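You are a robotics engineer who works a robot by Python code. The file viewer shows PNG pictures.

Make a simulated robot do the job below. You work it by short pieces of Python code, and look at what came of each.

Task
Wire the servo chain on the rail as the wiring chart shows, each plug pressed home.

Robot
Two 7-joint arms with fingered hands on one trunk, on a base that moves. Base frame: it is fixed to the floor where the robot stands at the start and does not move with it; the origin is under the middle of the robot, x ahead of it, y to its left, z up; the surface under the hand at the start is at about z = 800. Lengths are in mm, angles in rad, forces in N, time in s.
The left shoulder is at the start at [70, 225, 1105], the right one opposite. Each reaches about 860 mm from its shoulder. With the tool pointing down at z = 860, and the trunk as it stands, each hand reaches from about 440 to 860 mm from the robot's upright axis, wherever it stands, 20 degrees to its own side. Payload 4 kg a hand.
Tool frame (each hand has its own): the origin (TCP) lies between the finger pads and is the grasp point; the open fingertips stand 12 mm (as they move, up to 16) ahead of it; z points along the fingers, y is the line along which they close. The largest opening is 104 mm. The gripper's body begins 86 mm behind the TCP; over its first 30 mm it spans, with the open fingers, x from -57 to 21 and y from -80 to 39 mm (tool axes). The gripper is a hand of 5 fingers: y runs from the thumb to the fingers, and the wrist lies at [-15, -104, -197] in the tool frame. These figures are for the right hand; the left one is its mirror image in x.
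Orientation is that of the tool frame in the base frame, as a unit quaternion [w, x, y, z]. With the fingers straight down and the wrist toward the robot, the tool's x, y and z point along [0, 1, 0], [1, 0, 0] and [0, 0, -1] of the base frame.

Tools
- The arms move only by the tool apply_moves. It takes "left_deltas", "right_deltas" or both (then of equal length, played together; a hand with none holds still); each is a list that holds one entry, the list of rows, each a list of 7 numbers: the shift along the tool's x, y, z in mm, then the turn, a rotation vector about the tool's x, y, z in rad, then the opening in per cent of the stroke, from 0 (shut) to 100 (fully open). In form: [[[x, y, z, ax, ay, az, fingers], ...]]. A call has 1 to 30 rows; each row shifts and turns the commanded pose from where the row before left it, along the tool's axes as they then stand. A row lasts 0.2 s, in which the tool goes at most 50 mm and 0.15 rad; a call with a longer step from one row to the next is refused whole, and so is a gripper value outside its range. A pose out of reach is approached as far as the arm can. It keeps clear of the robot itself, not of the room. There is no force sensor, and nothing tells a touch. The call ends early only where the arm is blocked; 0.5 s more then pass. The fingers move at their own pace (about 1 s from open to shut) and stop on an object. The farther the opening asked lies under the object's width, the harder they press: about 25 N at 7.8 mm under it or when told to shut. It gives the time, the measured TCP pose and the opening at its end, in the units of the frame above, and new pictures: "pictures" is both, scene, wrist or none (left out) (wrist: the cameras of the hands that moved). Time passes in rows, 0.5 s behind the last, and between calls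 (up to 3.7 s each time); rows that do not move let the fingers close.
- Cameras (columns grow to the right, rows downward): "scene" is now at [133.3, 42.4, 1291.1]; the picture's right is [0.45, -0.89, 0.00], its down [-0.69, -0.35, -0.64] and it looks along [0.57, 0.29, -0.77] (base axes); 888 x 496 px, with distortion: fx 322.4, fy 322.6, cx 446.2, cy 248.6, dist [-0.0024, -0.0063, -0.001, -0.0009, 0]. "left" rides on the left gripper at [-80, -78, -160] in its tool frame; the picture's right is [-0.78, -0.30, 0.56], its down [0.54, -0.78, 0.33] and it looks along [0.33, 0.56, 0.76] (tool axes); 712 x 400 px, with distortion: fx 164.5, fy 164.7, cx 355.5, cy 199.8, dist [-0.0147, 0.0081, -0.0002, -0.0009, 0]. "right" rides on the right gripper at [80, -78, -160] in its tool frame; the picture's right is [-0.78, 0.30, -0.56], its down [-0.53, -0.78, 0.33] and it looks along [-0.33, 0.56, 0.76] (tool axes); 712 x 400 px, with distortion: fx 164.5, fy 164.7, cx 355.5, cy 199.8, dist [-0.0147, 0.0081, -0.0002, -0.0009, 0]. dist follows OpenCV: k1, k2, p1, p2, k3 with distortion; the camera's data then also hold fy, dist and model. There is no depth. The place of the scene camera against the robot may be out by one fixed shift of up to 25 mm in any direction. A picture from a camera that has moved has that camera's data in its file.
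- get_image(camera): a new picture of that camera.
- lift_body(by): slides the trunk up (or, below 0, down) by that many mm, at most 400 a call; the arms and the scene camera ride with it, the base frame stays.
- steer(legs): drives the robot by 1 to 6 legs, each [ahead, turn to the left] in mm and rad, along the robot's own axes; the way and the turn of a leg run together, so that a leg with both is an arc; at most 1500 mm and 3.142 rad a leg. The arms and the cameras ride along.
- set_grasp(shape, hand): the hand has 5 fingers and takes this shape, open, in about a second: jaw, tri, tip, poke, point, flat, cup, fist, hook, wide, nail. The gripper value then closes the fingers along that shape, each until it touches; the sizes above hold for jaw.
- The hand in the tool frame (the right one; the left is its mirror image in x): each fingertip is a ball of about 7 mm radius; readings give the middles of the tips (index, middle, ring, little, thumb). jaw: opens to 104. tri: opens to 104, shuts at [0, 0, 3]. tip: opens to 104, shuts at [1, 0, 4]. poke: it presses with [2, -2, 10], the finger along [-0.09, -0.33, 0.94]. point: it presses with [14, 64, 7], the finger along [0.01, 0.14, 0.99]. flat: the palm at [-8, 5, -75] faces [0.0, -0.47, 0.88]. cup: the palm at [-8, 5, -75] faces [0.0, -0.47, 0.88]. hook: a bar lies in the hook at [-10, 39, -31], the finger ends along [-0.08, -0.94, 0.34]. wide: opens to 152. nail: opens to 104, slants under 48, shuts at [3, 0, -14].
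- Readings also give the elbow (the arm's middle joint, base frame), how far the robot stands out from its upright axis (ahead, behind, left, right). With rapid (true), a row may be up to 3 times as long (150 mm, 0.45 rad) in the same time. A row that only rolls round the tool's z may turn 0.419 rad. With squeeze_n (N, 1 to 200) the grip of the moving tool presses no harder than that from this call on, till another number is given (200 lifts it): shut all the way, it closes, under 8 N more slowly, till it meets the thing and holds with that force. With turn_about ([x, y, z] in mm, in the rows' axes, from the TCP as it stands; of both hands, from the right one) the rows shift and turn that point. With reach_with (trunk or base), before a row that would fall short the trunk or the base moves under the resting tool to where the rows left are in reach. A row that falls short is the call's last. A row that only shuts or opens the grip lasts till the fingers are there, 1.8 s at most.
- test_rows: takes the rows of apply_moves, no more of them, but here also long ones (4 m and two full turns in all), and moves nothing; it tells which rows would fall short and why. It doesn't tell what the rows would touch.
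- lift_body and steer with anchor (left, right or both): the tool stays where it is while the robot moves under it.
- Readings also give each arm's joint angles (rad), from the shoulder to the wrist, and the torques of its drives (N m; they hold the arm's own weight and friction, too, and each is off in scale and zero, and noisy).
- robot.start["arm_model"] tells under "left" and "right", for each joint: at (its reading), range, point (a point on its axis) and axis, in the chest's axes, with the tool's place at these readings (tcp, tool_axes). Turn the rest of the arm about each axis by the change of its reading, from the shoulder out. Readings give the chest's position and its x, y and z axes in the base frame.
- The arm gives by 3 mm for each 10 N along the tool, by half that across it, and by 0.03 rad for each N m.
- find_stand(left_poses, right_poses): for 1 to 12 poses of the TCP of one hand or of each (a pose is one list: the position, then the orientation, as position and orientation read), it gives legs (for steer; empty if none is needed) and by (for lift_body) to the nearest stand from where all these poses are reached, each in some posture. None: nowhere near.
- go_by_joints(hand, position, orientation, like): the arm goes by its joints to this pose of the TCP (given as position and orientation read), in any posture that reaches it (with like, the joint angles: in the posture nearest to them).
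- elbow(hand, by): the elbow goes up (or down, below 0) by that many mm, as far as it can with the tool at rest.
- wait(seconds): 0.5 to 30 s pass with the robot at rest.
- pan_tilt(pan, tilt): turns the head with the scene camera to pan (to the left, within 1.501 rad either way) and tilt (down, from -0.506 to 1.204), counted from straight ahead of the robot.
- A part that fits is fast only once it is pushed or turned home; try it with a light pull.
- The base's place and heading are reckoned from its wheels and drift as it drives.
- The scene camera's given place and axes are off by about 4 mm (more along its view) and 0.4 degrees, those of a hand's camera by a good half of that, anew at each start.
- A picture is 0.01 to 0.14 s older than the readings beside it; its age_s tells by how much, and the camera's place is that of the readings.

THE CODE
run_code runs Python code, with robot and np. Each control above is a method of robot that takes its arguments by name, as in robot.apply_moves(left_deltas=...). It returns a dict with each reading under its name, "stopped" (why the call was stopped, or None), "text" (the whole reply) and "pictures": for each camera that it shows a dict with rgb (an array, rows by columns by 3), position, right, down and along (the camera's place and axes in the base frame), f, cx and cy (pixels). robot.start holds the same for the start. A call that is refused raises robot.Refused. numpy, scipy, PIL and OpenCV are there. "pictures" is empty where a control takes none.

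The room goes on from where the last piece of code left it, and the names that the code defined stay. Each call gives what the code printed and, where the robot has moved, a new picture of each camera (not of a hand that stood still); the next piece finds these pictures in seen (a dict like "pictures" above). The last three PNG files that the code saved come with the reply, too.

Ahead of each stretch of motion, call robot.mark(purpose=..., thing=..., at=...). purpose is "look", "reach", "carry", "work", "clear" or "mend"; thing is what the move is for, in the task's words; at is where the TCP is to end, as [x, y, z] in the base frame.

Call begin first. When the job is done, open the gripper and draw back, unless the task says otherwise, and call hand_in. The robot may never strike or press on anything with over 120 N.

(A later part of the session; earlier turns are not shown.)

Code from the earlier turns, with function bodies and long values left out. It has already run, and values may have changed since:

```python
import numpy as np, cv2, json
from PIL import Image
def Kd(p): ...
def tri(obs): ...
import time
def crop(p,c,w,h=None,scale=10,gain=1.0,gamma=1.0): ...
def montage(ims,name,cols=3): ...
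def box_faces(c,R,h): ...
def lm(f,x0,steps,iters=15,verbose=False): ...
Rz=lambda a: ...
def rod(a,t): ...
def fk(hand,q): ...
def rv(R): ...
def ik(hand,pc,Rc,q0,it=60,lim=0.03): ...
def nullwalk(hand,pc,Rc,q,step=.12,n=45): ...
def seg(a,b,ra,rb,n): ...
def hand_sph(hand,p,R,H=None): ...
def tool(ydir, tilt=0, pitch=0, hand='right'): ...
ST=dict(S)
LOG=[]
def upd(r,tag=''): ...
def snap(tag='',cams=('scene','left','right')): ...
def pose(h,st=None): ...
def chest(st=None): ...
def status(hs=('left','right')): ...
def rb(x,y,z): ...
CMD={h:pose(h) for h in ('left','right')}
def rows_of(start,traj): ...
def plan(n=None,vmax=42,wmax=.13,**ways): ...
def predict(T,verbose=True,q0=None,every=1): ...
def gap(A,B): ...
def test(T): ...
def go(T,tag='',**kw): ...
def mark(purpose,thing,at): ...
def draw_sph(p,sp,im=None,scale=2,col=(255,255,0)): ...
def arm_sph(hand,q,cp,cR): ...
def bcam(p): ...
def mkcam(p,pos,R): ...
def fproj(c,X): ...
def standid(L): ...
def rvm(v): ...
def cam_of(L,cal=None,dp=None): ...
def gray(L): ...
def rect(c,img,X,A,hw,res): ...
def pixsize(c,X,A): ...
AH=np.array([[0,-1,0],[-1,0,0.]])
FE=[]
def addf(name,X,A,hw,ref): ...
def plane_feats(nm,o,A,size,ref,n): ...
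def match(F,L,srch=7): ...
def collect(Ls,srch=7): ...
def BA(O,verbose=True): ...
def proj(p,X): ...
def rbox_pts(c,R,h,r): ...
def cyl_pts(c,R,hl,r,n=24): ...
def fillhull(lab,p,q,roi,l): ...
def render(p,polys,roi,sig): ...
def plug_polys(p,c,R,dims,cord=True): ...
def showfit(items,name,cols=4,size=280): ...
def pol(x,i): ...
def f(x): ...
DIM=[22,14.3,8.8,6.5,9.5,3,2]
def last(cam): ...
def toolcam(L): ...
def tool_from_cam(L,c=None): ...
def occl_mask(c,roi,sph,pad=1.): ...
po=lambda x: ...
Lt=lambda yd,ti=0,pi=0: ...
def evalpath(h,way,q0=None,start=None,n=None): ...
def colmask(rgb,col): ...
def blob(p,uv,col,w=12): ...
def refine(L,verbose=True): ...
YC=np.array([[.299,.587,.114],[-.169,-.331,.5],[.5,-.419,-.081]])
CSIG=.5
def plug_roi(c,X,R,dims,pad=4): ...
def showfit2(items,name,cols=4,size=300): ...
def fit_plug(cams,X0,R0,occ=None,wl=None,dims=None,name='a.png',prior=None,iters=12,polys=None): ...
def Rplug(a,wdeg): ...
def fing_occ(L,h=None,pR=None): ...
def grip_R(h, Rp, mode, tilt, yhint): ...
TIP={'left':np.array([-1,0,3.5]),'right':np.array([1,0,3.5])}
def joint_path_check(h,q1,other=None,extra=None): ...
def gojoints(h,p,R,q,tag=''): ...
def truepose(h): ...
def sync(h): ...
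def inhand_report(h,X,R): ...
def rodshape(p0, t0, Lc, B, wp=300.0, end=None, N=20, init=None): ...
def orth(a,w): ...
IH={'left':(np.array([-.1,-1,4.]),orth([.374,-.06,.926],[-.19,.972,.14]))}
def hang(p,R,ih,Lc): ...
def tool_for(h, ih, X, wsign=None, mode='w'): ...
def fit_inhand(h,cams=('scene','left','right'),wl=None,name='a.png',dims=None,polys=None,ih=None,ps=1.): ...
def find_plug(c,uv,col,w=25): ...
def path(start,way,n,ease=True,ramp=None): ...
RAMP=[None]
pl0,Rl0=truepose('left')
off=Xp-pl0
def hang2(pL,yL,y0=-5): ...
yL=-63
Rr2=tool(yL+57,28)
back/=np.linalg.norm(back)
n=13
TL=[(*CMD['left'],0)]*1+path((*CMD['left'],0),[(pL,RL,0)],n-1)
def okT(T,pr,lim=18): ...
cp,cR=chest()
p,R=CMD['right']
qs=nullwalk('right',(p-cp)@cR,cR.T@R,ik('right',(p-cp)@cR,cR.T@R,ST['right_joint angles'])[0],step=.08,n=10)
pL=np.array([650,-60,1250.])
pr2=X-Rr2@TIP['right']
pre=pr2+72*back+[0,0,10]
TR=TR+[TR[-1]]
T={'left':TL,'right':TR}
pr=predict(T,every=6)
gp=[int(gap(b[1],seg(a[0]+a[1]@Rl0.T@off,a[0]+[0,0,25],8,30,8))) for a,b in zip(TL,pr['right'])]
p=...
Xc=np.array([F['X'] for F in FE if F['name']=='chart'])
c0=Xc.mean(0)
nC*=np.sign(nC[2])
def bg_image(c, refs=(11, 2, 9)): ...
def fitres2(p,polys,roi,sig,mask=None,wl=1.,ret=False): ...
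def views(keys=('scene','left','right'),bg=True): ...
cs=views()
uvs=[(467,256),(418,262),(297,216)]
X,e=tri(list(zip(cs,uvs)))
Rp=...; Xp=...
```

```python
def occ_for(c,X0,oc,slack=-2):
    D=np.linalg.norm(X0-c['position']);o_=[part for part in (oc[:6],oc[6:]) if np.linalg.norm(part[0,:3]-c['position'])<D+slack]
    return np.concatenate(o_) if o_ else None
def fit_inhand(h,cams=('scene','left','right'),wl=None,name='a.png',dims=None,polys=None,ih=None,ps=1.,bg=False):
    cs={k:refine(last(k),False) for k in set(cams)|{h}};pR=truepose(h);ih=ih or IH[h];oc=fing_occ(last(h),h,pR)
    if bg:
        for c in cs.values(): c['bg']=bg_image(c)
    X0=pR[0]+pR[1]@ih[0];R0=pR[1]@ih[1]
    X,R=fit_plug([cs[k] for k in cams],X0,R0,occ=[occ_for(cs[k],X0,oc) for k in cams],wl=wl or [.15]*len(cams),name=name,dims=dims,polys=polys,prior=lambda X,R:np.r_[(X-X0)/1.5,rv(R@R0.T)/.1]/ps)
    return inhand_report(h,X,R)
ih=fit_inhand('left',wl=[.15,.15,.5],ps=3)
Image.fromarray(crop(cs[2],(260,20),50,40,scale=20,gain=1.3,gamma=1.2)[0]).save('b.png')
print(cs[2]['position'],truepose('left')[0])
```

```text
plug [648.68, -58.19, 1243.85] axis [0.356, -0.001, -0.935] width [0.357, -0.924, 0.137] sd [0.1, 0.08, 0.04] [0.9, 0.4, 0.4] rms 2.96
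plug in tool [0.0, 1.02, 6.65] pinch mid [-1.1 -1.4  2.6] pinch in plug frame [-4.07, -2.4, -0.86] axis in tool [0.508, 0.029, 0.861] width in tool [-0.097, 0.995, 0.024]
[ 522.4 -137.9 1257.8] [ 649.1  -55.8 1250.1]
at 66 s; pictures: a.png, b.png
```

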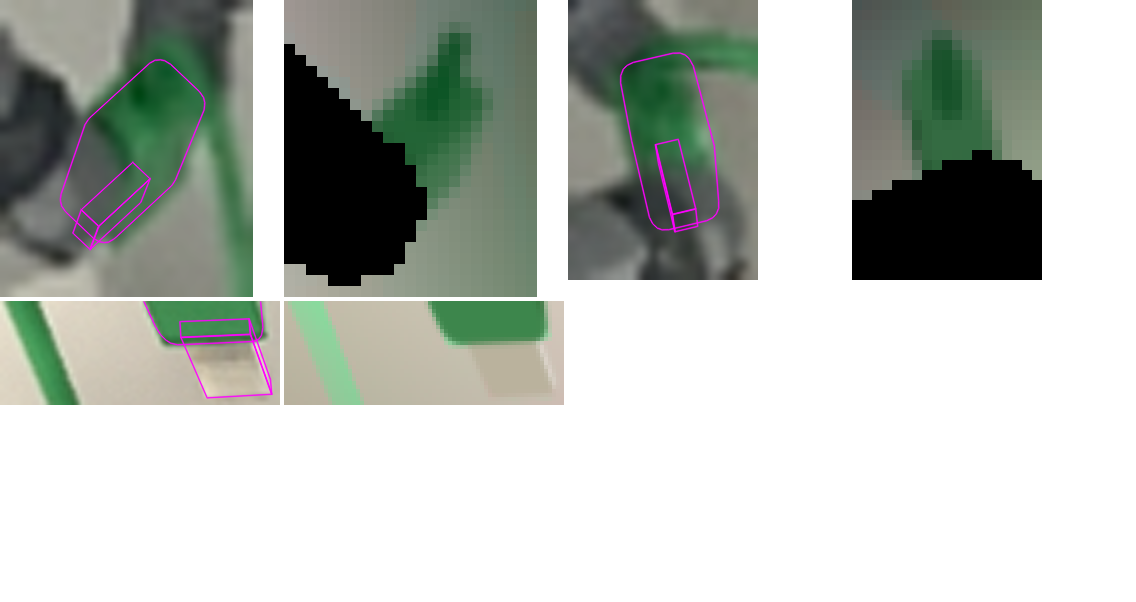

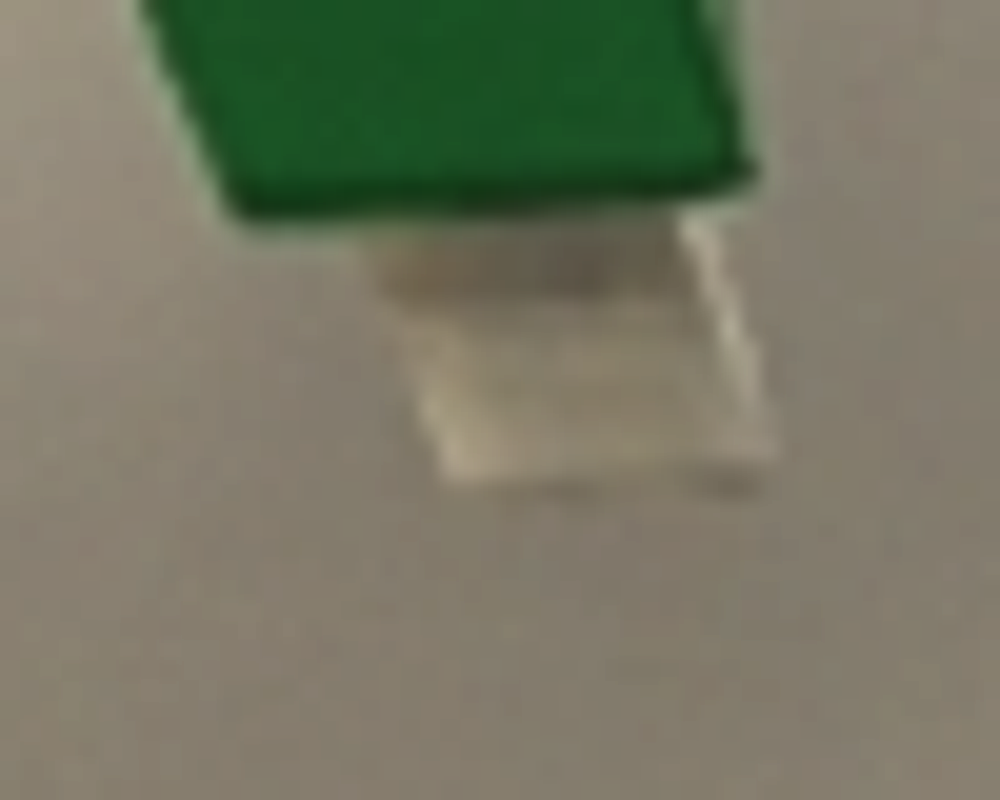

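```python
_t=np.linspace(0,np.pi/2,5)
def prism_pts(c,R,h,r):
    ring=np.concatenate([np.c_[a*(h[1]-r+r*np.cos(_t)),b*(h[2]-r+r*np.sin(_t))] for a in (1,-1) for b in (1,-1)]);n=len(ring)
    return c+np.r_[np.c_[np.full(n,h[0]),ring],np.c_[np.full(n,-h[0]),ring]]@R.T
def prism(o,c,R,h,r,labs):
    P=prism_pts(c,R,h,r);n=len(P)//2;F=box_faces(c,R,h);parts=[(labs[i],q) for i,(q,nn) in enumerate(F) if i>=2 and nn@(o-q.mean(0))>0]
    if not parts: parts=[(labs[2],P[:3])]
    if R[:,0]@(o-c)>h[0]: parts.append((labs[0],P[:n]))
    if R[:,0]@(o-c)<-h[0]: parts.append((labs[1],P[n:]))
    return (parts,P)
def plug_polys(p,c,R,dims,cord=True):
    L,W,T_,nl,nw,nt,rr=dims;o=np.array(p['position'])
    body=[prism(o,c,R,[L/2,W/2,T_/2],rr,[1,2,3,4,5,6])];nose=[prism(o,c+R[:,0]*(L+nl)/2,R,[nl/2,nw/2,nt/2],nt*.45,[7,7,8,8,9,9])]
    cd=[(10,cyl_pts(c-R[:,0]*(L+12)/2,R,6,1.6,8))] if cord else []
    front=R[:,0]@(o-c)
    return (cd+body+nose) if front>L/2 else (nose+body+cd) if front<-L/2 else (cd+nose+body)
pLt,RLt=truepose('left');XL=pLt+RLt@ih[0];RLp=RLt@ih[1];oc=fing_occ(last('left'),'left',(pLt,RLt))
c2=[cam_of(L) for L in LOG if L['tag']=='g2' and L['cam']=='right'][0]
items=[(cs[0],0,None,.5),(cs[1],0,None,.3),(cs[2],0,None,.3)]+[({k:v for k,v in c.items() if k!='bg'},1,occ_for(c,XL,oc),w) for c,w in zip(cs,(.2,.2,1.))]+[(cam_of(LOG[0]),2,None,.6),(cam_of(LOG[1]),2,None,.6),(cam_of(LOG[14]),2,None,.6),(cam_of(LOG[16]),3,None,.6),(cam_of(LOG[2]),3,None,.6),(cam_of(LOG[15]),3,None,.6)]
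P0s=[(Xp,Rp),(XL,RLp),(np.array([447.9,-338.6,804.6]),Rz(3.24)),(np.array([685.5,-296.2,803.5]),Rz(.15))]
rois=[plug_roi(c,*P0s[k],DIM) for c,k,o_,w in items];rois[5]=(240,0,42,30)
masks=[None if it[2] is None else occl_mask(it[0],r_,it[2],.8) for it,r_ in zip(items,rois)]
def pz(x,k): return P0s[k][0]+x[7+6*k:10+6*k],P0s[k][1]@rvm(x[10+6*k:13+6*k])
def f(x): return np.concatenate([fitres2(c,plug_polys(c,*pz(x,k),x[:7]),rois[i],.55,masks[i],w) for i,(c,k,o_,w) in enumerate(items)])
x,sd,rms=lm(f,np.r_[21.5,14,8.5,7,9.5,3.2,2.5,np.zeros(24)],np.r_[[.3]*7,[.3,.3,.3,.04,.025,.025]*4],12)
print(np.round(x[:7],2).tolist(),np.round(sd[:7],2).tolist(),rms);ih=inhand_report('left',*pz(x,1));print(pz(x,0),pz(x,2)[0],pz(x,3)[0])
showfit2([(c,plug_polys(c,*pz(x,k),x[:7]),rois[i],.55,masks[i]) for i,(c,k,o_,w) in enumerate(items)],'a.png',6,260)
```

```text
[21.53, 13.89, 8.16, 7.57, 9.46, 2.98, 0.04] [0.04, 0.03, 0.05, 0.06, 0.05, 0.14, 0.04] 2.2275375350900233
plug in tool [-0.25, 1.3, 6.38] pinch mid [-1.1 -1.4  2.6] pinch in plug frame [-3.67, -2.72, -1.02] axis in tool [0.486, -0.0, 0.874] width in tool [-0.016, 1.0, 0.009]
(array([ 607.6,  -67.7, 1067. ]), array([[-0.2, -0.2, -1. ],
       [-0. , -1. ,  0.2],
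       [-1. ,  0.1,  0.2]])) [ 448.1 -339.3  803.6] [ 685.1 -296.3  803.1]
at 66 s; pictures: a.png
```

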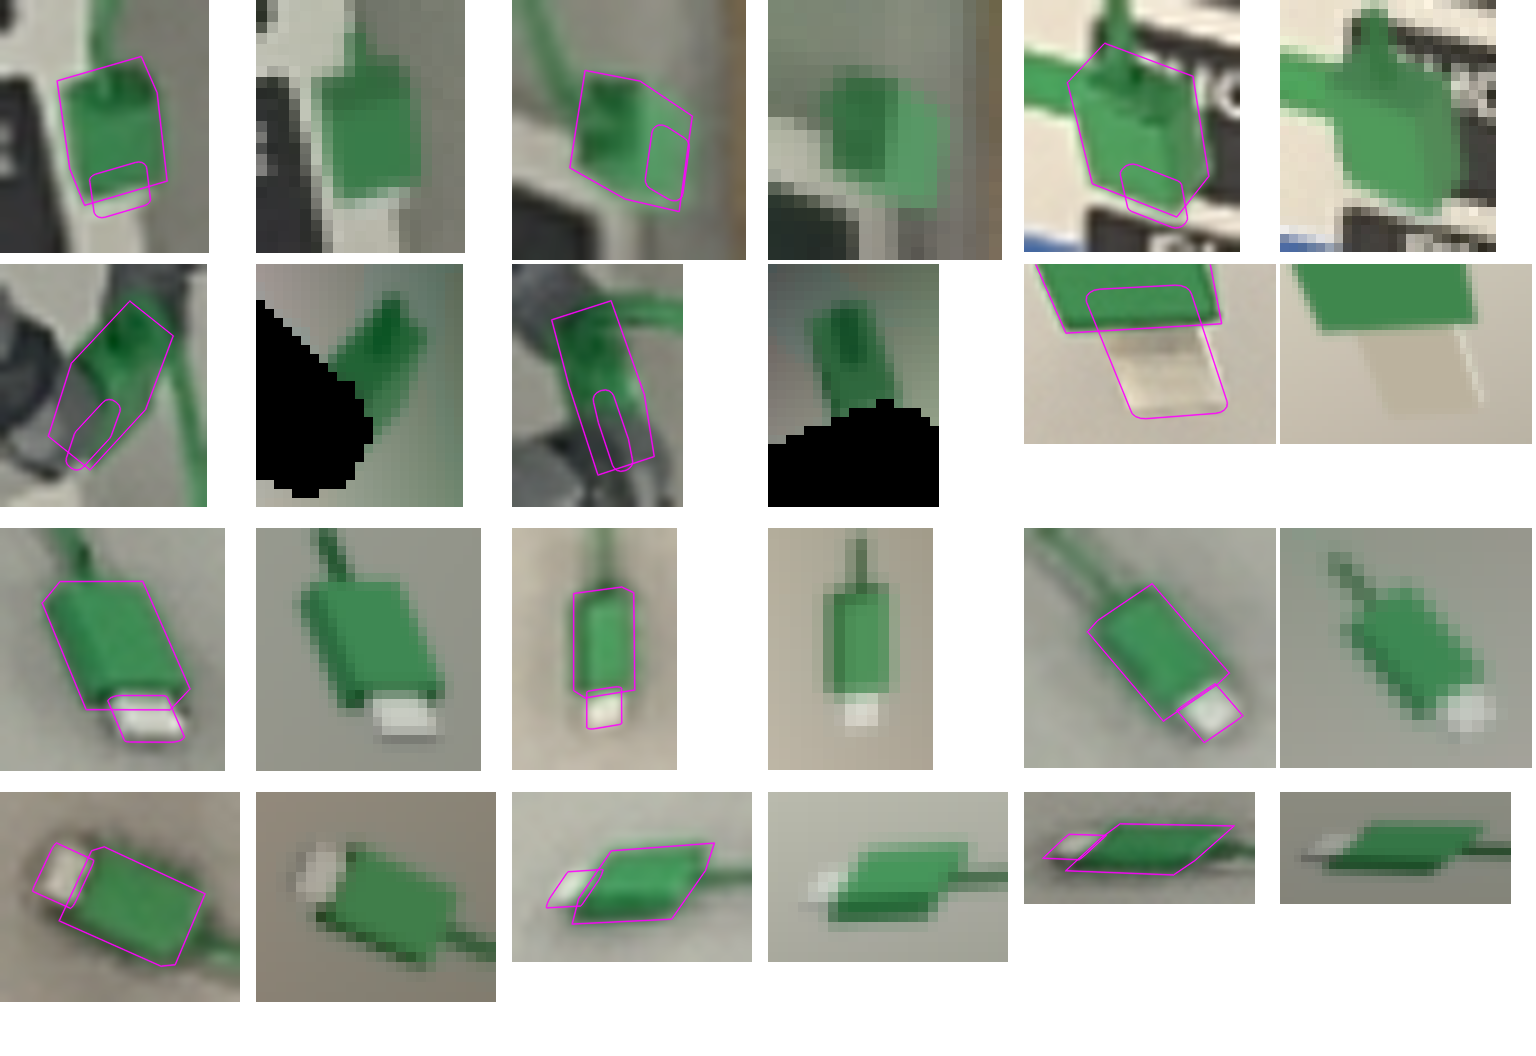

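```python
DIM=[21.7,13.9,8.1,7.7,9.5,3,.2];IH['left']=ih;Xp,Rp=pz(x,0)
sync('right');RAMP[0]=None
Rr2=grip_R('right',Rp,'t',26,0);pr2=Xp-2.5*Rp[:,0]-Rr2@TIP['right'];print(pr2,Rr2)
T=plan(right=[(pr2+[-3,-30,3],Rr2,30),(pr2,Rr2,26)],vmax=22,wmax=.09);pr=predict(T,every=2)
cp,cR=chest();sL=np.r_[arm_sph('left',ST['left_joint angles'],cp,cR)[6:],hand_sph('left',*pose('left'))];print(gap(sL,pr['right'][-1][1]))
if okT(T,pr):
    mark('reach','green lead, second plug',pr2);go(T,'g12');print(ST['right_fingertips'])
```

```text
right sync [-0.3  0.2 -0.8] [0.5 0.1 0.3]
[ 608.3  -69.8 1072.3] [[ 0.2  1.  -0.1]
 [ 0.9 -0.2  0.4]
 [ 0.4 -0.2 -0.9]]
r 0 [ 600. -137. 1079.] ok elb [ 217. -325. 1135.] arm 55 rwall hand 112 cyc 0.04 0.73 -0.20 2.27 0.86 -1.24 0.67
r 2 [ 603. -117. 1077.] ok elb [ 259. -317. 1127.] arm 63 rwall hand 121 cyc 0.19 0.66 -0.34 2.27 0.76 -1.45 0.81
r 4 [ 607.  -82. 1074.] ok elb [ 296. -296. 1116.] arm 84 rwall hand 126 cyc 0.30 0.56 -0.47 2.26 0.66 -1.59 0.91
r 5 [ 608.  -70. 1072.] ok elb [ 302. -288. 1113.] arm 91 cyc hand 126 cyc 0.31 0.53 -0.50 2.26 0.63 -1.61 0.93
42.347076141170064
min clearance 55 rwall
['every row is in reach']
right err [-1.3 -0.5  1.2] deg [-0.2 -0.2 -0. ]
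t 68.1 chest [ 228.3  127.2 1383.4] head -14.3
right p [ 607.   -70.3 1073.5] open 27.4 elbow [ 301.3 -288.5 1114.3] q 0.30 0.53 -0.50 2.27 0.62 -1.61 0.93 arm 92 cyc hand 125 cyc
[[1.7, 20.4, 4.4], [-9.3, -4.0, -46.7], [-24.8, -6.9, -55.6], [-36.5, -6.7, -62.3], [-0.1, -22.1, 2.9]]
at 68 s; pictures: scene, right
```

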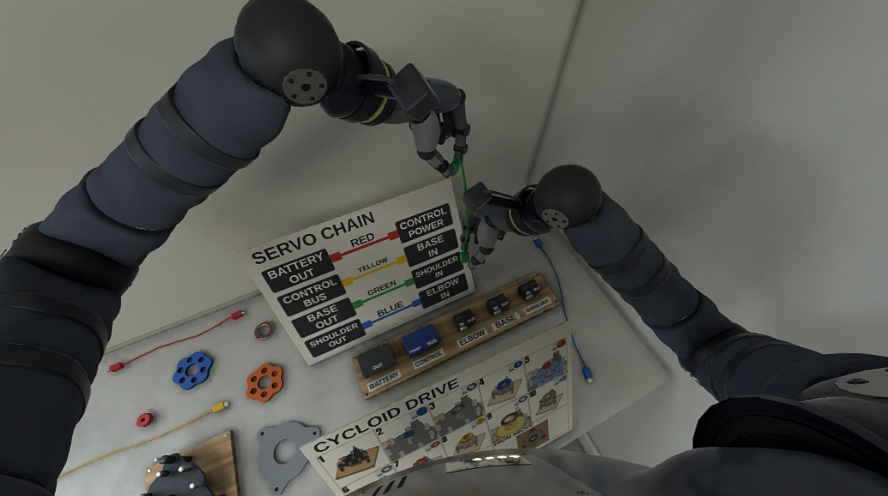

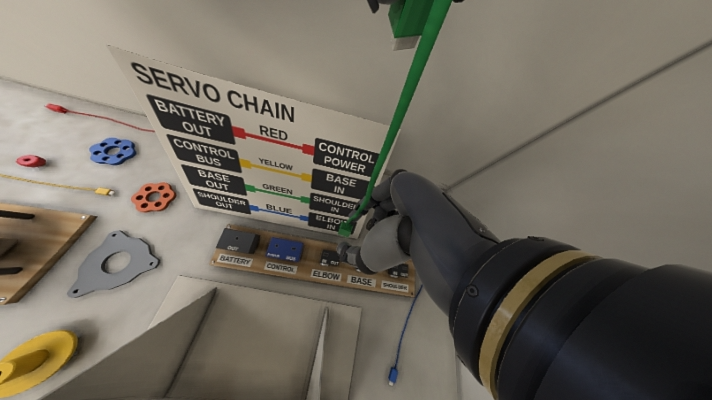

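```python
def fit_between(h,X0,R0,keys=('scene','left','right'),wl=(.3,.2,.3),dims=None,polys=None):
    cs=views(keys);oc=fing_occ(last(h),h,truepose(h))
    X,R=fit_plug(cs,X0,R0,occ=[occ_for(c,X0,oc) for c in cs],wl=list(wl),dims=dims,polys=polys,prior=lambda X,R:np.r_[(X-X0)/4,rv(R@R0.T)/.1])
    return X,R,inhand_report(h,X,R)
pp=snap('g12');X2,R2,ih=fit_between('right',Xp,Rp)
montage([crop(pp['scene'],(467,245),60,70,scale=8,gain=1.5,gamma=.8)[0],crop(pp['left'],(418,255),60,70,scale=8,gain=1.7,gamma=.8)[0],crop(pp['right'],(352,228),60,70,scale=8,gain=1.4,gamma=.8)[0]],'b.png',3)
```

```text
plug [609.81, -63.98, 1066.06] axis [-0.221, 0.002, -0.975] width [-0.109, -0.994, 0.023] sd [0.1, 0.08, 0.37] [0.9, 0.4, 0.3] rms 2.46
plug in tool [4.4, 2.06, 8.89] pinch mid [ 0.8 -0.9  3.7] pinch in plug frame [-3.33, 5.16, 3.35] axis in tool [-0.395, -0.02, 0.918] width in tool [-0.917, 0.07, -0.393]
at 68 s; pictures: a.png, b.png
```

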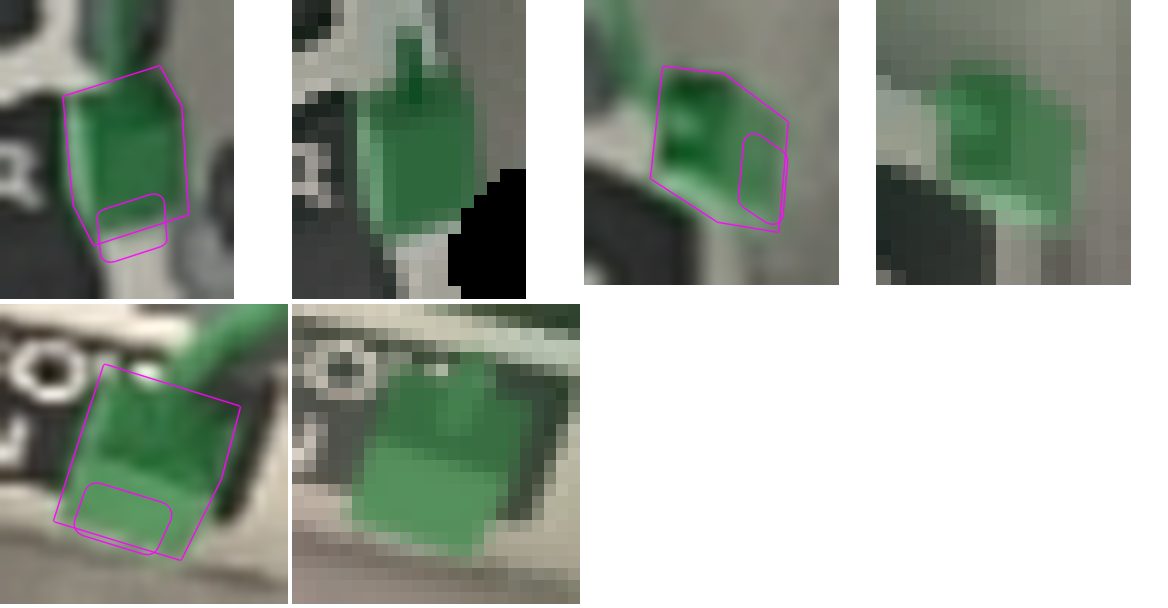

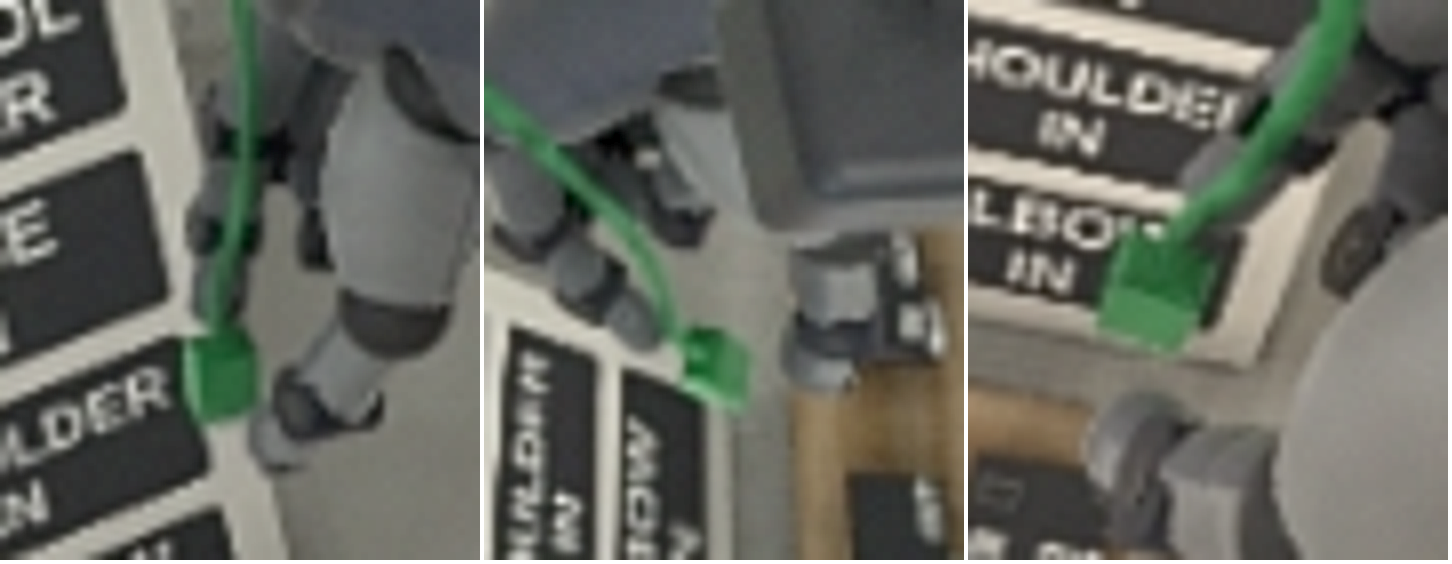

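```python
def watch(cam,uv,col,n=4,dt=.5):
    out=[]
    for i in range(n):
        r=upd(robot.wait(seconds=dt+.13*(i%3)));p=robot.get_image(camera=cam)['pictures'][cam];out.append(blob(p,uv,col,9));print(ST['clock'],np.round(out[-1],2).tolist())
    return np.array(out)
print(blob(pp['right'],(345,229),'green',9))
w=watch('right',(345,229),'green',5)
```

```text
[345.4 227.9]
68.6 [345.07, 227.76]
69.2 [344.94, 227.7]
70.0 [344.97, 227.71]
70.5 [344.94, 227.78]
71.1 [344.91, 227.76]
at 71 s; pictures: scene
```

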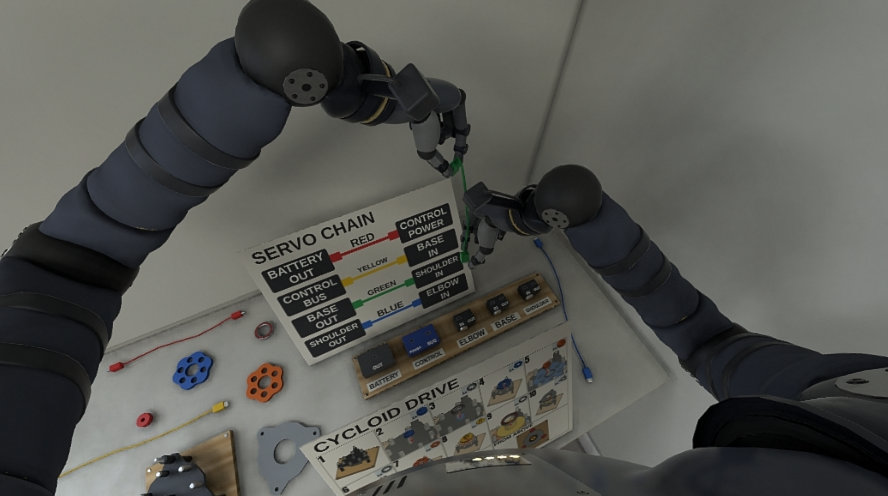

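```python
pp=snap('g12b');X2,R2,ih=fit_between('right',X2,R2);sync('right')
p,R=CMD['right'];Rn=R@rod([0,1,0],np.radians(4.6));pn=X2-2.5*R2[:,0]-R2[:,2]*np.sign(R2[:,2]@R[:,1])*1.5-Rn@np.array([1,-.5,3.6])
print((pn-p)@R,'palm edge moves',(pn+Rn@[24,10,-75]-p-R@[24,10,-75])@R)
go({'right':path((p,R,26),[(pn,Rn,20)],2)},'g13');print(ST['right_fingertips'])
pp=snap('g13');X2,R2,ih=fit_between('right',X2,R2)
```

```text
plug [609.98, -63.6, 1066.72] axis [-0.226, -0.001, -0.974] width [-0.083, -0.996, 0.02] sd [0.11, 0.07, 0.42] [0.9, 0.4, 0.3] rms 2.44
plug in tool [5.1, 1.96, 8.55] pinch mid [ 0.8 -0.9  3.7] pinch in plug frame [-2.71, 5.59, 3.43] axis in tool [-0.399, -0.025, 0.917] width in tool [-0.914, 0.096, -0.395]
right sync [-0.4 -1.4  0.8] [-0.3 -0.3 -0. ]
[4.7 1.  2.7] palm edge moves [-1.4  1.   1. ]
right err [-0.1  2.2  1. ] deg [-0.   0.3  0. ]
t 72.0 chest [ 228.3  127.3 1383.4] head -14.3
right p [ 609.6  -63.9 1073.2] open 20.3 elbow [ 290.8 -286.9 1110.7] q 0.26 0.53 -0.46 2.25 0.66 -1.55 0.93 arm 89 cyc hand 126 cyc
[[1.1, 14.1, 3.2], [-9.4, -4.0, -49.0], [-24.8, -6.9, -55.6], [-36.7, -8.1, -63.4], [0.8, -15.4, 2.1]]
plug [608.99, -63.37, 1066.14] axis [-0.394, 0.052, -0.918] width [-0.057, -0.998, -0.033] sd [0.19, 0.07, 0.41] [1.0, 0.9, 0.3] rms 2.00
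plug in tool [-1.44, 0.11, 6.14] pinch mid [ 1.  -0.7  2.7] pinch in plug frame [-3.95, -0.76, 1.5] axis in tool [-0.444, -0.203, 0.873] width in tool [-0.895, 0.133, -0.425]
at 72 s; pictures: scene, right, a.png
```

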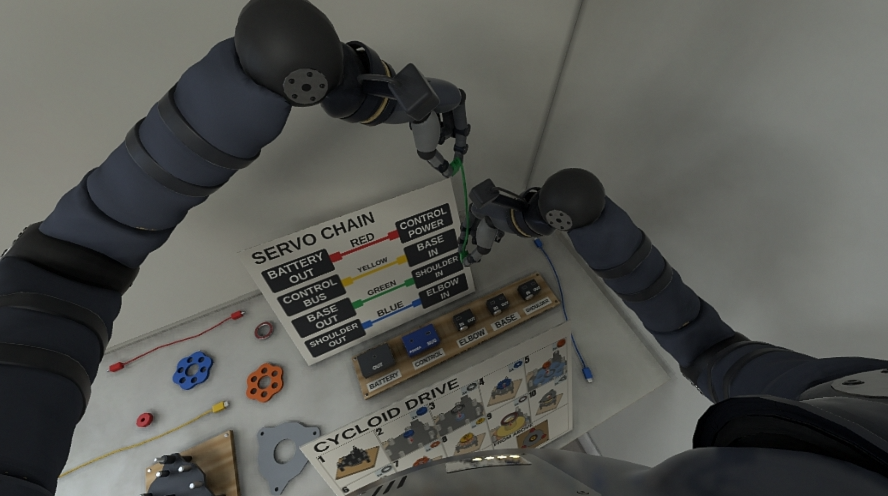

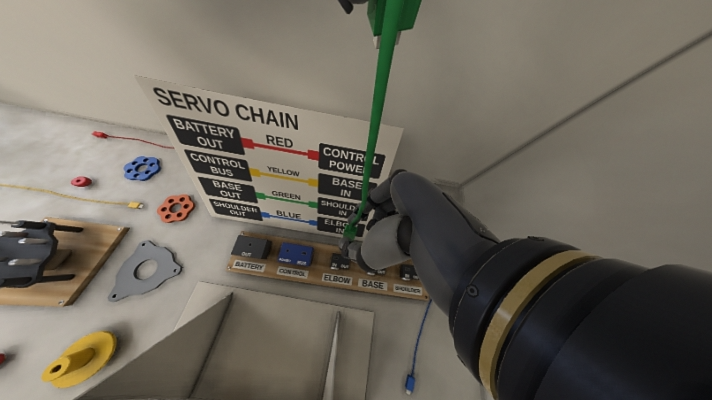

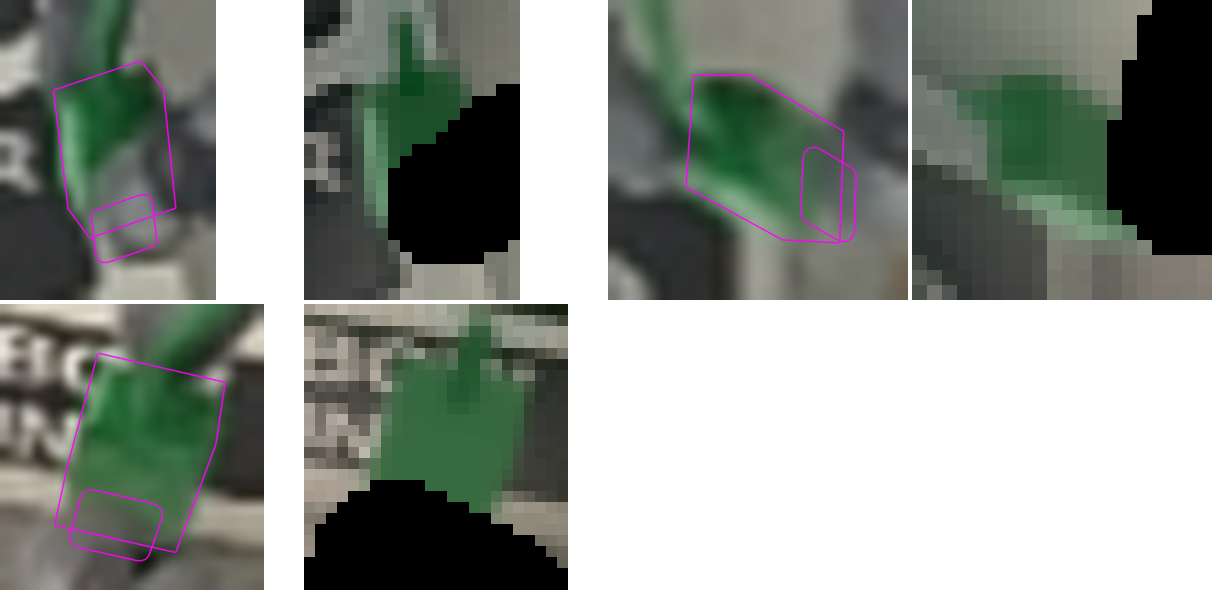

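```python
p,R=CMD['right']
go({'right':[(p,R,0),(p,R,0)]},'g14',squeeze_n=20);print(ST['right_fingertips'])
pp=snap('g14')
IH['right']=(np.array([0,-.5,6.]),orth([-.48,0,.877],[-.877,0,-.48]))
ihR=fit_inhand('right',wl=[.2,.2,.2],bg=True,ps=2)
montage([crop(pp['scene'],(467,250),50,60,scale=10,gain=1.5,gamma=.8)[0],crop(pp['left'],(420,258),50,60,scale=10,gain=1.7,gamma=.8)[0],crop(pp['right'],(352,230),50,60,scale=10,gain=1.4,gamma=.8)[0]],'b.png',3)
Image.fromarray(crop(pp['right'],(385,30),130,60,scale=9,gain=1.4,gamma=.8)[0]).save('c.png')
```

```text
right err [0.1 2.1 0.7] deg [-0.   0.3  0. ]
t 73.5 chest [ 228.3  127.4 1383.4] head -14.3
right p [ 609.8  -64.  1072.9] open 2.3 elbow [ 290.8 -286.9 1110.7] q 0.26 0.53 -0.46 2.25 0.66 -1.54 0.93 arm 89 cyc hand 126 cyc
[[0.7, 7.4, 3.6], [-8.7, -4.4, -53.6], [-24.5, -6.3, -62.2], [-36.2, -7.4, -66.7], [-0.2, -10.3, 3.1]]
plug [609.21, -62.15, 1068.35] axis [-0.426, 0.113, -0.898] width [-0.219, -0.976, -0.019] sd [0.2, 0.11, 0.43] [1.2, 0.9, 0.4] rms 1.91
plug in tool [0.79, -0.72, 4.54] pinch mid [ 0.2 -1.5  3.4] pinch in plug frame [-0.66, 1.0, 0.89] axis in tool [-0.391, -0.248, 0.886] width in tool [-0.911, -0.03, -0.41]
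at 73 s; pictures: scene, right, a.png, b.png, c.png
```

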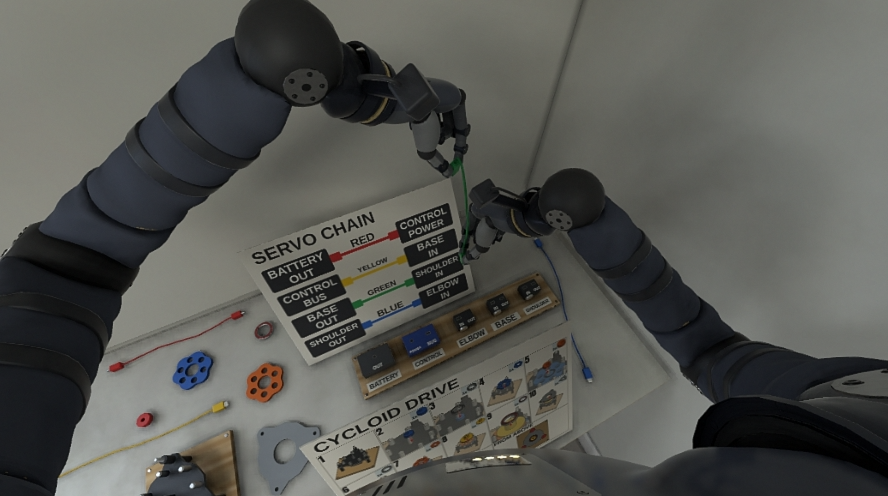

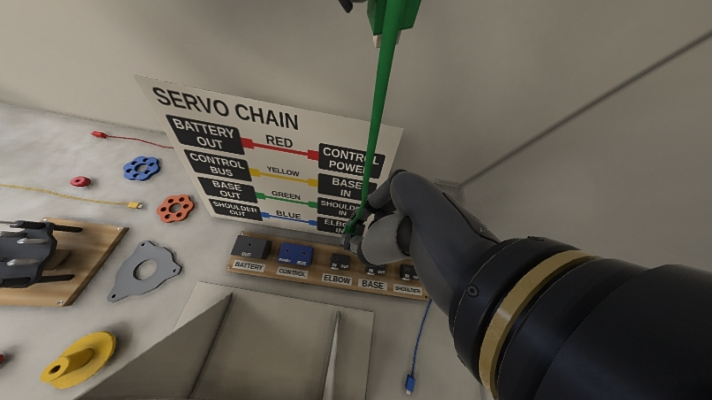

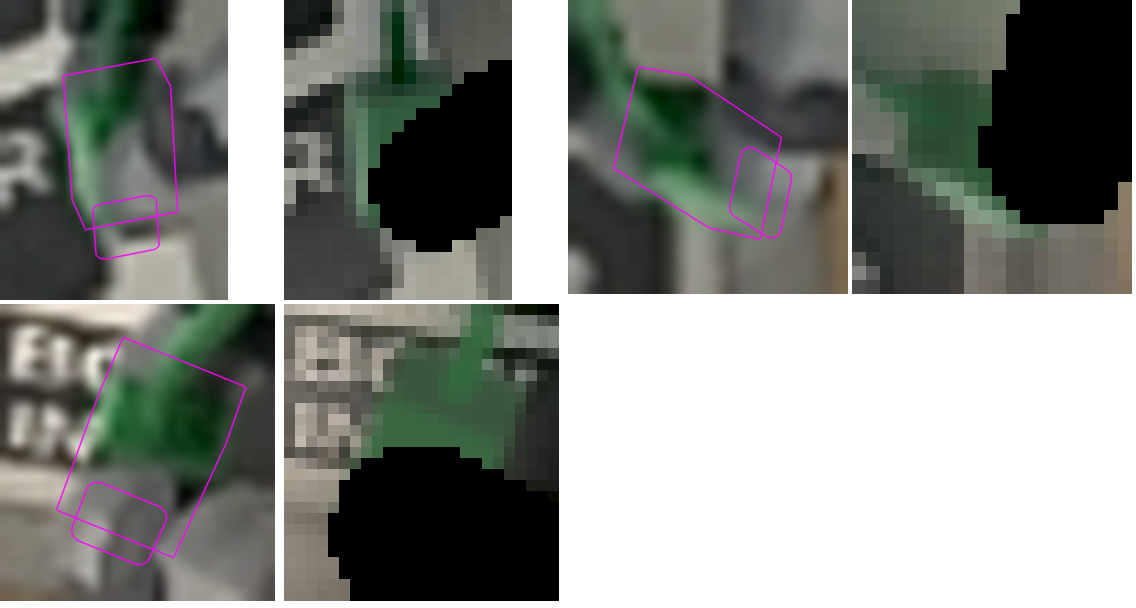

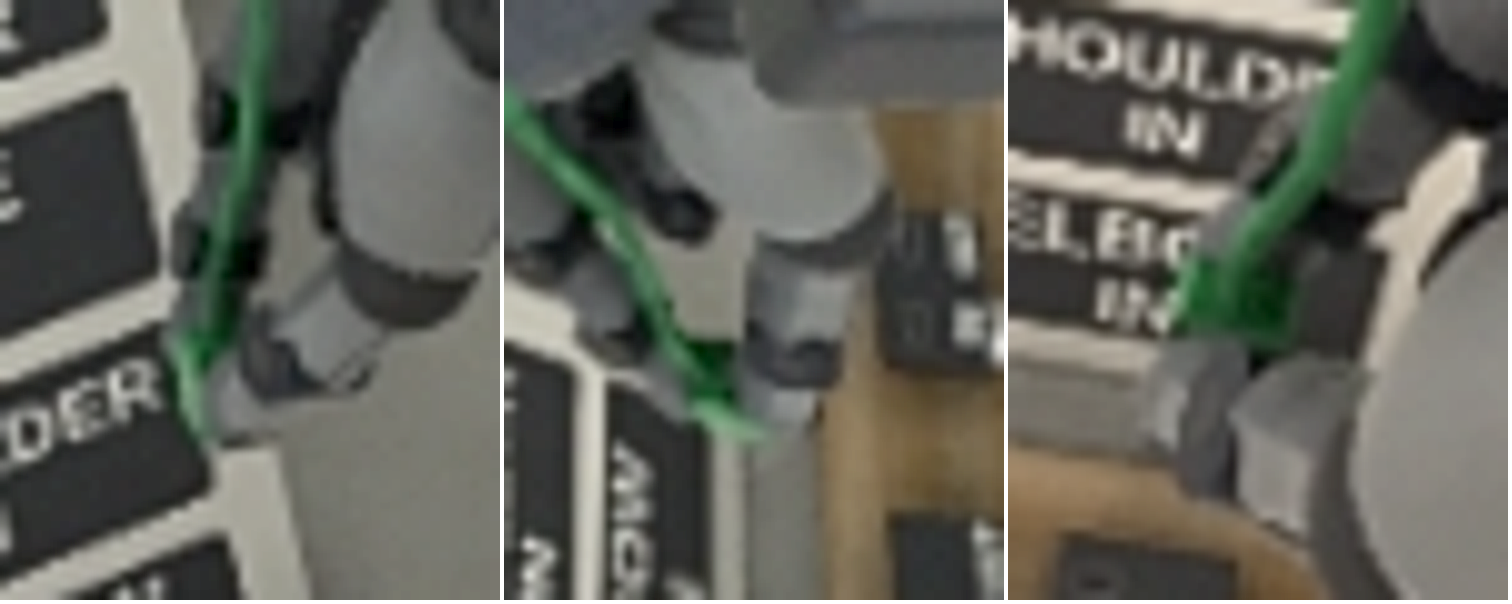

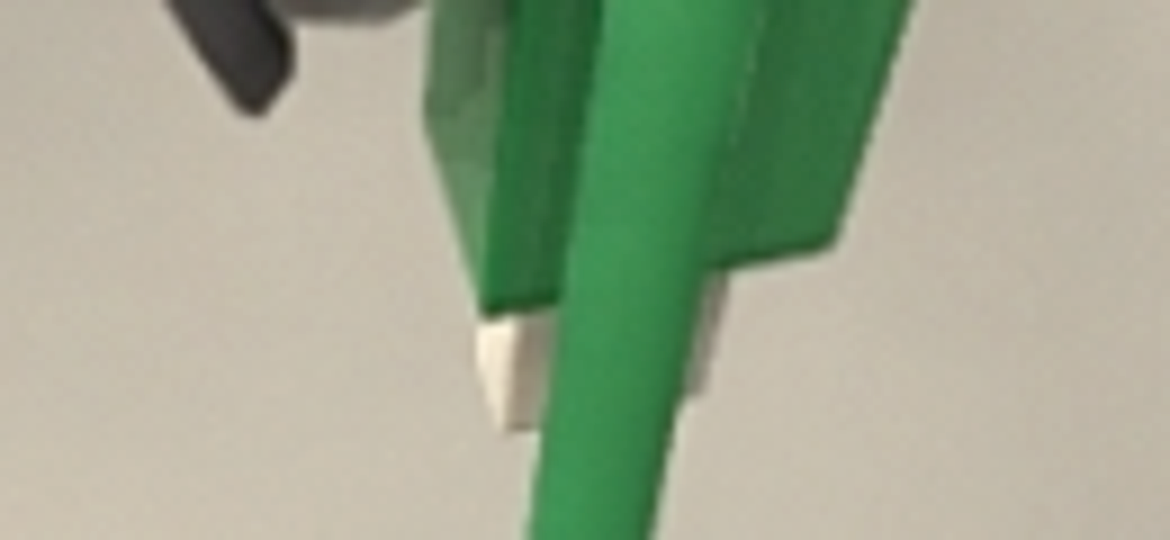

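```python
Ls=[L for L in LOG if L['n']<=16 or (L['tag'] in('g2','g3','g4','g5b','g6','g7','g8','g9','g11','g12','g13') and L['cam']!='scene')]
seen_=set();Ls2=[]
for L in Ls:
    k=(L['cam'],tuple(np.round(L['p']['position']/3)))
    if k not in seen_ or L['n']<=16: seen_.add(k);Ls2.append(L)
print(len(Ls2));t=time.time()
O=collect(Ls2,4);BA(O);print(time.time()-t)
for F in FE[:19]: print(F['name'],F['X'],sum(FE[o[1]] is F for o in O),end=' ; ')
def rectc(c,X,hw,res,gain=2.5,gamma=.7):
    im,_=rect(c,c['rgb'],np.array(X,float),AH,hw,res);return (np.clip(im/255*gain,0,1)**gamma*255).astype(np.uint8)
sel=[L for L in Ls2 if L['cam']!='scene' and L['tag'] in ('g1','g2','g3','g4','stand','g7')]
ims=[]
for L in sel:
    c=cam_of(L)
    for v in (-150,-240):
        X=np.array([580,v,836.5]);uv=proj(c,X)
        if 10<uv[0]<700 and 10<uv[1]<390 and pixsize(c,X,AH)<2.6: ims.append(rectc(c,X,(28,20),.1));print(L['n'],L['tag'],L['cam'],v,'%.2f'%pixsize(c,X,AH),c['position']-X)
montage(ims,'a.png',3)
```

```text
30
left [2.97, 0.92, -2.15] [0.043, -0.044, 0.21] sd [0.48, 0.5, 0.57] [0.046, 0.044, 0.049]
right [2.03, 0.62, 0.37] [-0.017, 0.044, 0.102] sd [0.41, 0.49, 0.56] [0.046, 0.047, 0.051]
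scene [-6.09, -3.04, 2.71] [-0.462, 0.051, -0.045] sd [1.08, 2.08, 2.84] [0.047, 0.053, 0.055]
shift [ 1.9  7.7 -8. ] odo {0: (array([-1.5, -1.6]), np.float64(0.23)), 1: (array([-0.3, -0.6]), np.float64(0.47))}
0 start scene 40 med 0.02 [-0.3  1.   0.3] [0.02, 0.02, 0.02]
1 start right 40 med 0.03 [-0.6  0.8 -0.3] [0.05, -0.07, 0.06]
2 start left 57 med 0.04 [ 0.8 -1.5  0.7] [0.0, -0.05, 0.1]
3 lifted scene 51 med 0.02 [-0.6  0.6  0. ] [0.02, 0.0, 0.03]
4 lifted left 54 med 0.03 [ 0.3 -0.3 -0.8] [-0.02, 0.0, 0.07]
5 lifted right 42 med 0.04 [ 0.3 -0.5  0.4] [-0.01, -0.09, -0.05]
6 turned scene 44 med 0.03 [ 2.2 -0.3 -0.9] [0.01, -0.08, -0.02]
7 turned left 24 med 0.03 [-1.1  0.1 -0. ] [-0.01, 0.06, -0.17]
8 turned right 30 med 0.07 [-0.7  0.1 -0.2] [-0.04, -0.02, -0.02]
9 ready right 32 med 0.03 [-0.5  0.1 -0.4] [0.05, 0.05, 0.0]
10 stand scene 50 med 0.02 [-0.8  0.6  0.1] [0.01, -0.01, -0.01]
11 stand scene 63 med 0.02 [ 0.1 -0.1  0.3] [0.02, 0.02, -0.01]
12 stand left 40 med 0.03 [-0.2  0.5  0.8] [-0.02, 0.03, 0.04]
13 stand right 19 med 0.03 [-0.2 -0.4  0.9] [-0.02, 0.11, -0.04]
14 g1 scene 63 med 0.02 [ 0.2 -0.2  0.2] [0.02, 0.03, -0.01]
15 g1 left 40 med 0.03 [0.  0.4 0.8] [-0.01, 0.03, 0.04]
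16 g1 right 3 med 0.02 [-0.2 -0.8  0.2] [-0.09, 0.03, 0.05]
26 g5b right 33 med 0.03 [ 0.3 -0.4 -0.1] [-0.04, 0.01, 0.07]
28 g6 left 37 med 0.02 [ 0.2 -0.7 -0.1] [0.01, -0.01, -0.08]
31 g7 left 36 med 0.03 [-0.1 -0.1 -0.4] [-0.0, 0.01, 0.04]
46 g9 left 46 med 0.02 [ 0.2 -0.7 -0.4] [-0.0, -0.07, -0.03]
47 g9 right 23 med 0.03 [ 0.3  0.4 -0.9] [0.02, 0.01, 0.07]
58 g11 left 30 med 0.03 [ 0.2  0.6 -0.3] [0.01, -0.02, -0.02]
59 g11 right 47 med 0.02 [-0.3 -0.4 -0.2] [0.03, 0.05, 0.02]
62 g12 right 44 med 0.02 [-0.3  0.7 -0. ] [0.03, -0.02, 0.01]
67 g13 left 27 med 0.03 [ 0.1  0.5 -0.1] [0.01, -0.02, -0.01]
68 g13 right 44 med 0.03 [0.5 0.4 0.3] [0.02, 0.03, -0.09]
13.125695943832397
labBAT+19 [537.6 172.9 812.5] 17 ; labBAT-19 [537.7 134.8 812.7] 17 ; labCON+19 [538.   67.8 812.7] 19 ; labCON-19 [538.1  29.7 812.6] 18 ; labELB+19 [538.3 -42.3 812.6] 17 ; labELB-19 [538.3 -80.3 812.7] 19 ; labBASE+19 [ 538.5 -132.2  812.5] 17 ; labBASE-19 [ 538.6 -170.2  812.5] 15 ; labSH+19 [ 536.2 -222.4  812.5] 16 ; labSH-19 [ 536.3 -260.1  812.5] 15 ; batT [565.8 154.5 844.5] 19 ; powT [565.2  69.3 834.4] 19 ; busT [564.9  29.6 834.3] 18 ; elbT [570.2 -61.  837.2] 19 ; baseT [ 570.5 -150.7  837.4] 14 ; shT [ 567.9 -240.   836.7] 14 ; batS [585.1 154.1 844.2] 12 ; powS [585.2  69.6 834.3] 10 ; busS [585.4  29.4 834.6] 14 ; 13 stand right -150 2.34 [ 49.5  -7.1 475.8]
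16 g1 right -150 1.52 [164.2 -55.7 278.1]
16 g1 right -240 1.93 [164.2  34.3 278.1]
17 g2 right -240 1.52 [169.3  29.9 134.8]
19 g3 right -240 1.48 [168.   30.2 115.5]
20 g4 right -240 1.55 [169.   31.6 147.4]
31 g7 left -150 2.32 [ 73.8 110.7 479.7]
31 g7 left -240 2.38 [ 73.8 200.7 479.7]
at 73 s; pictures: a.png
```

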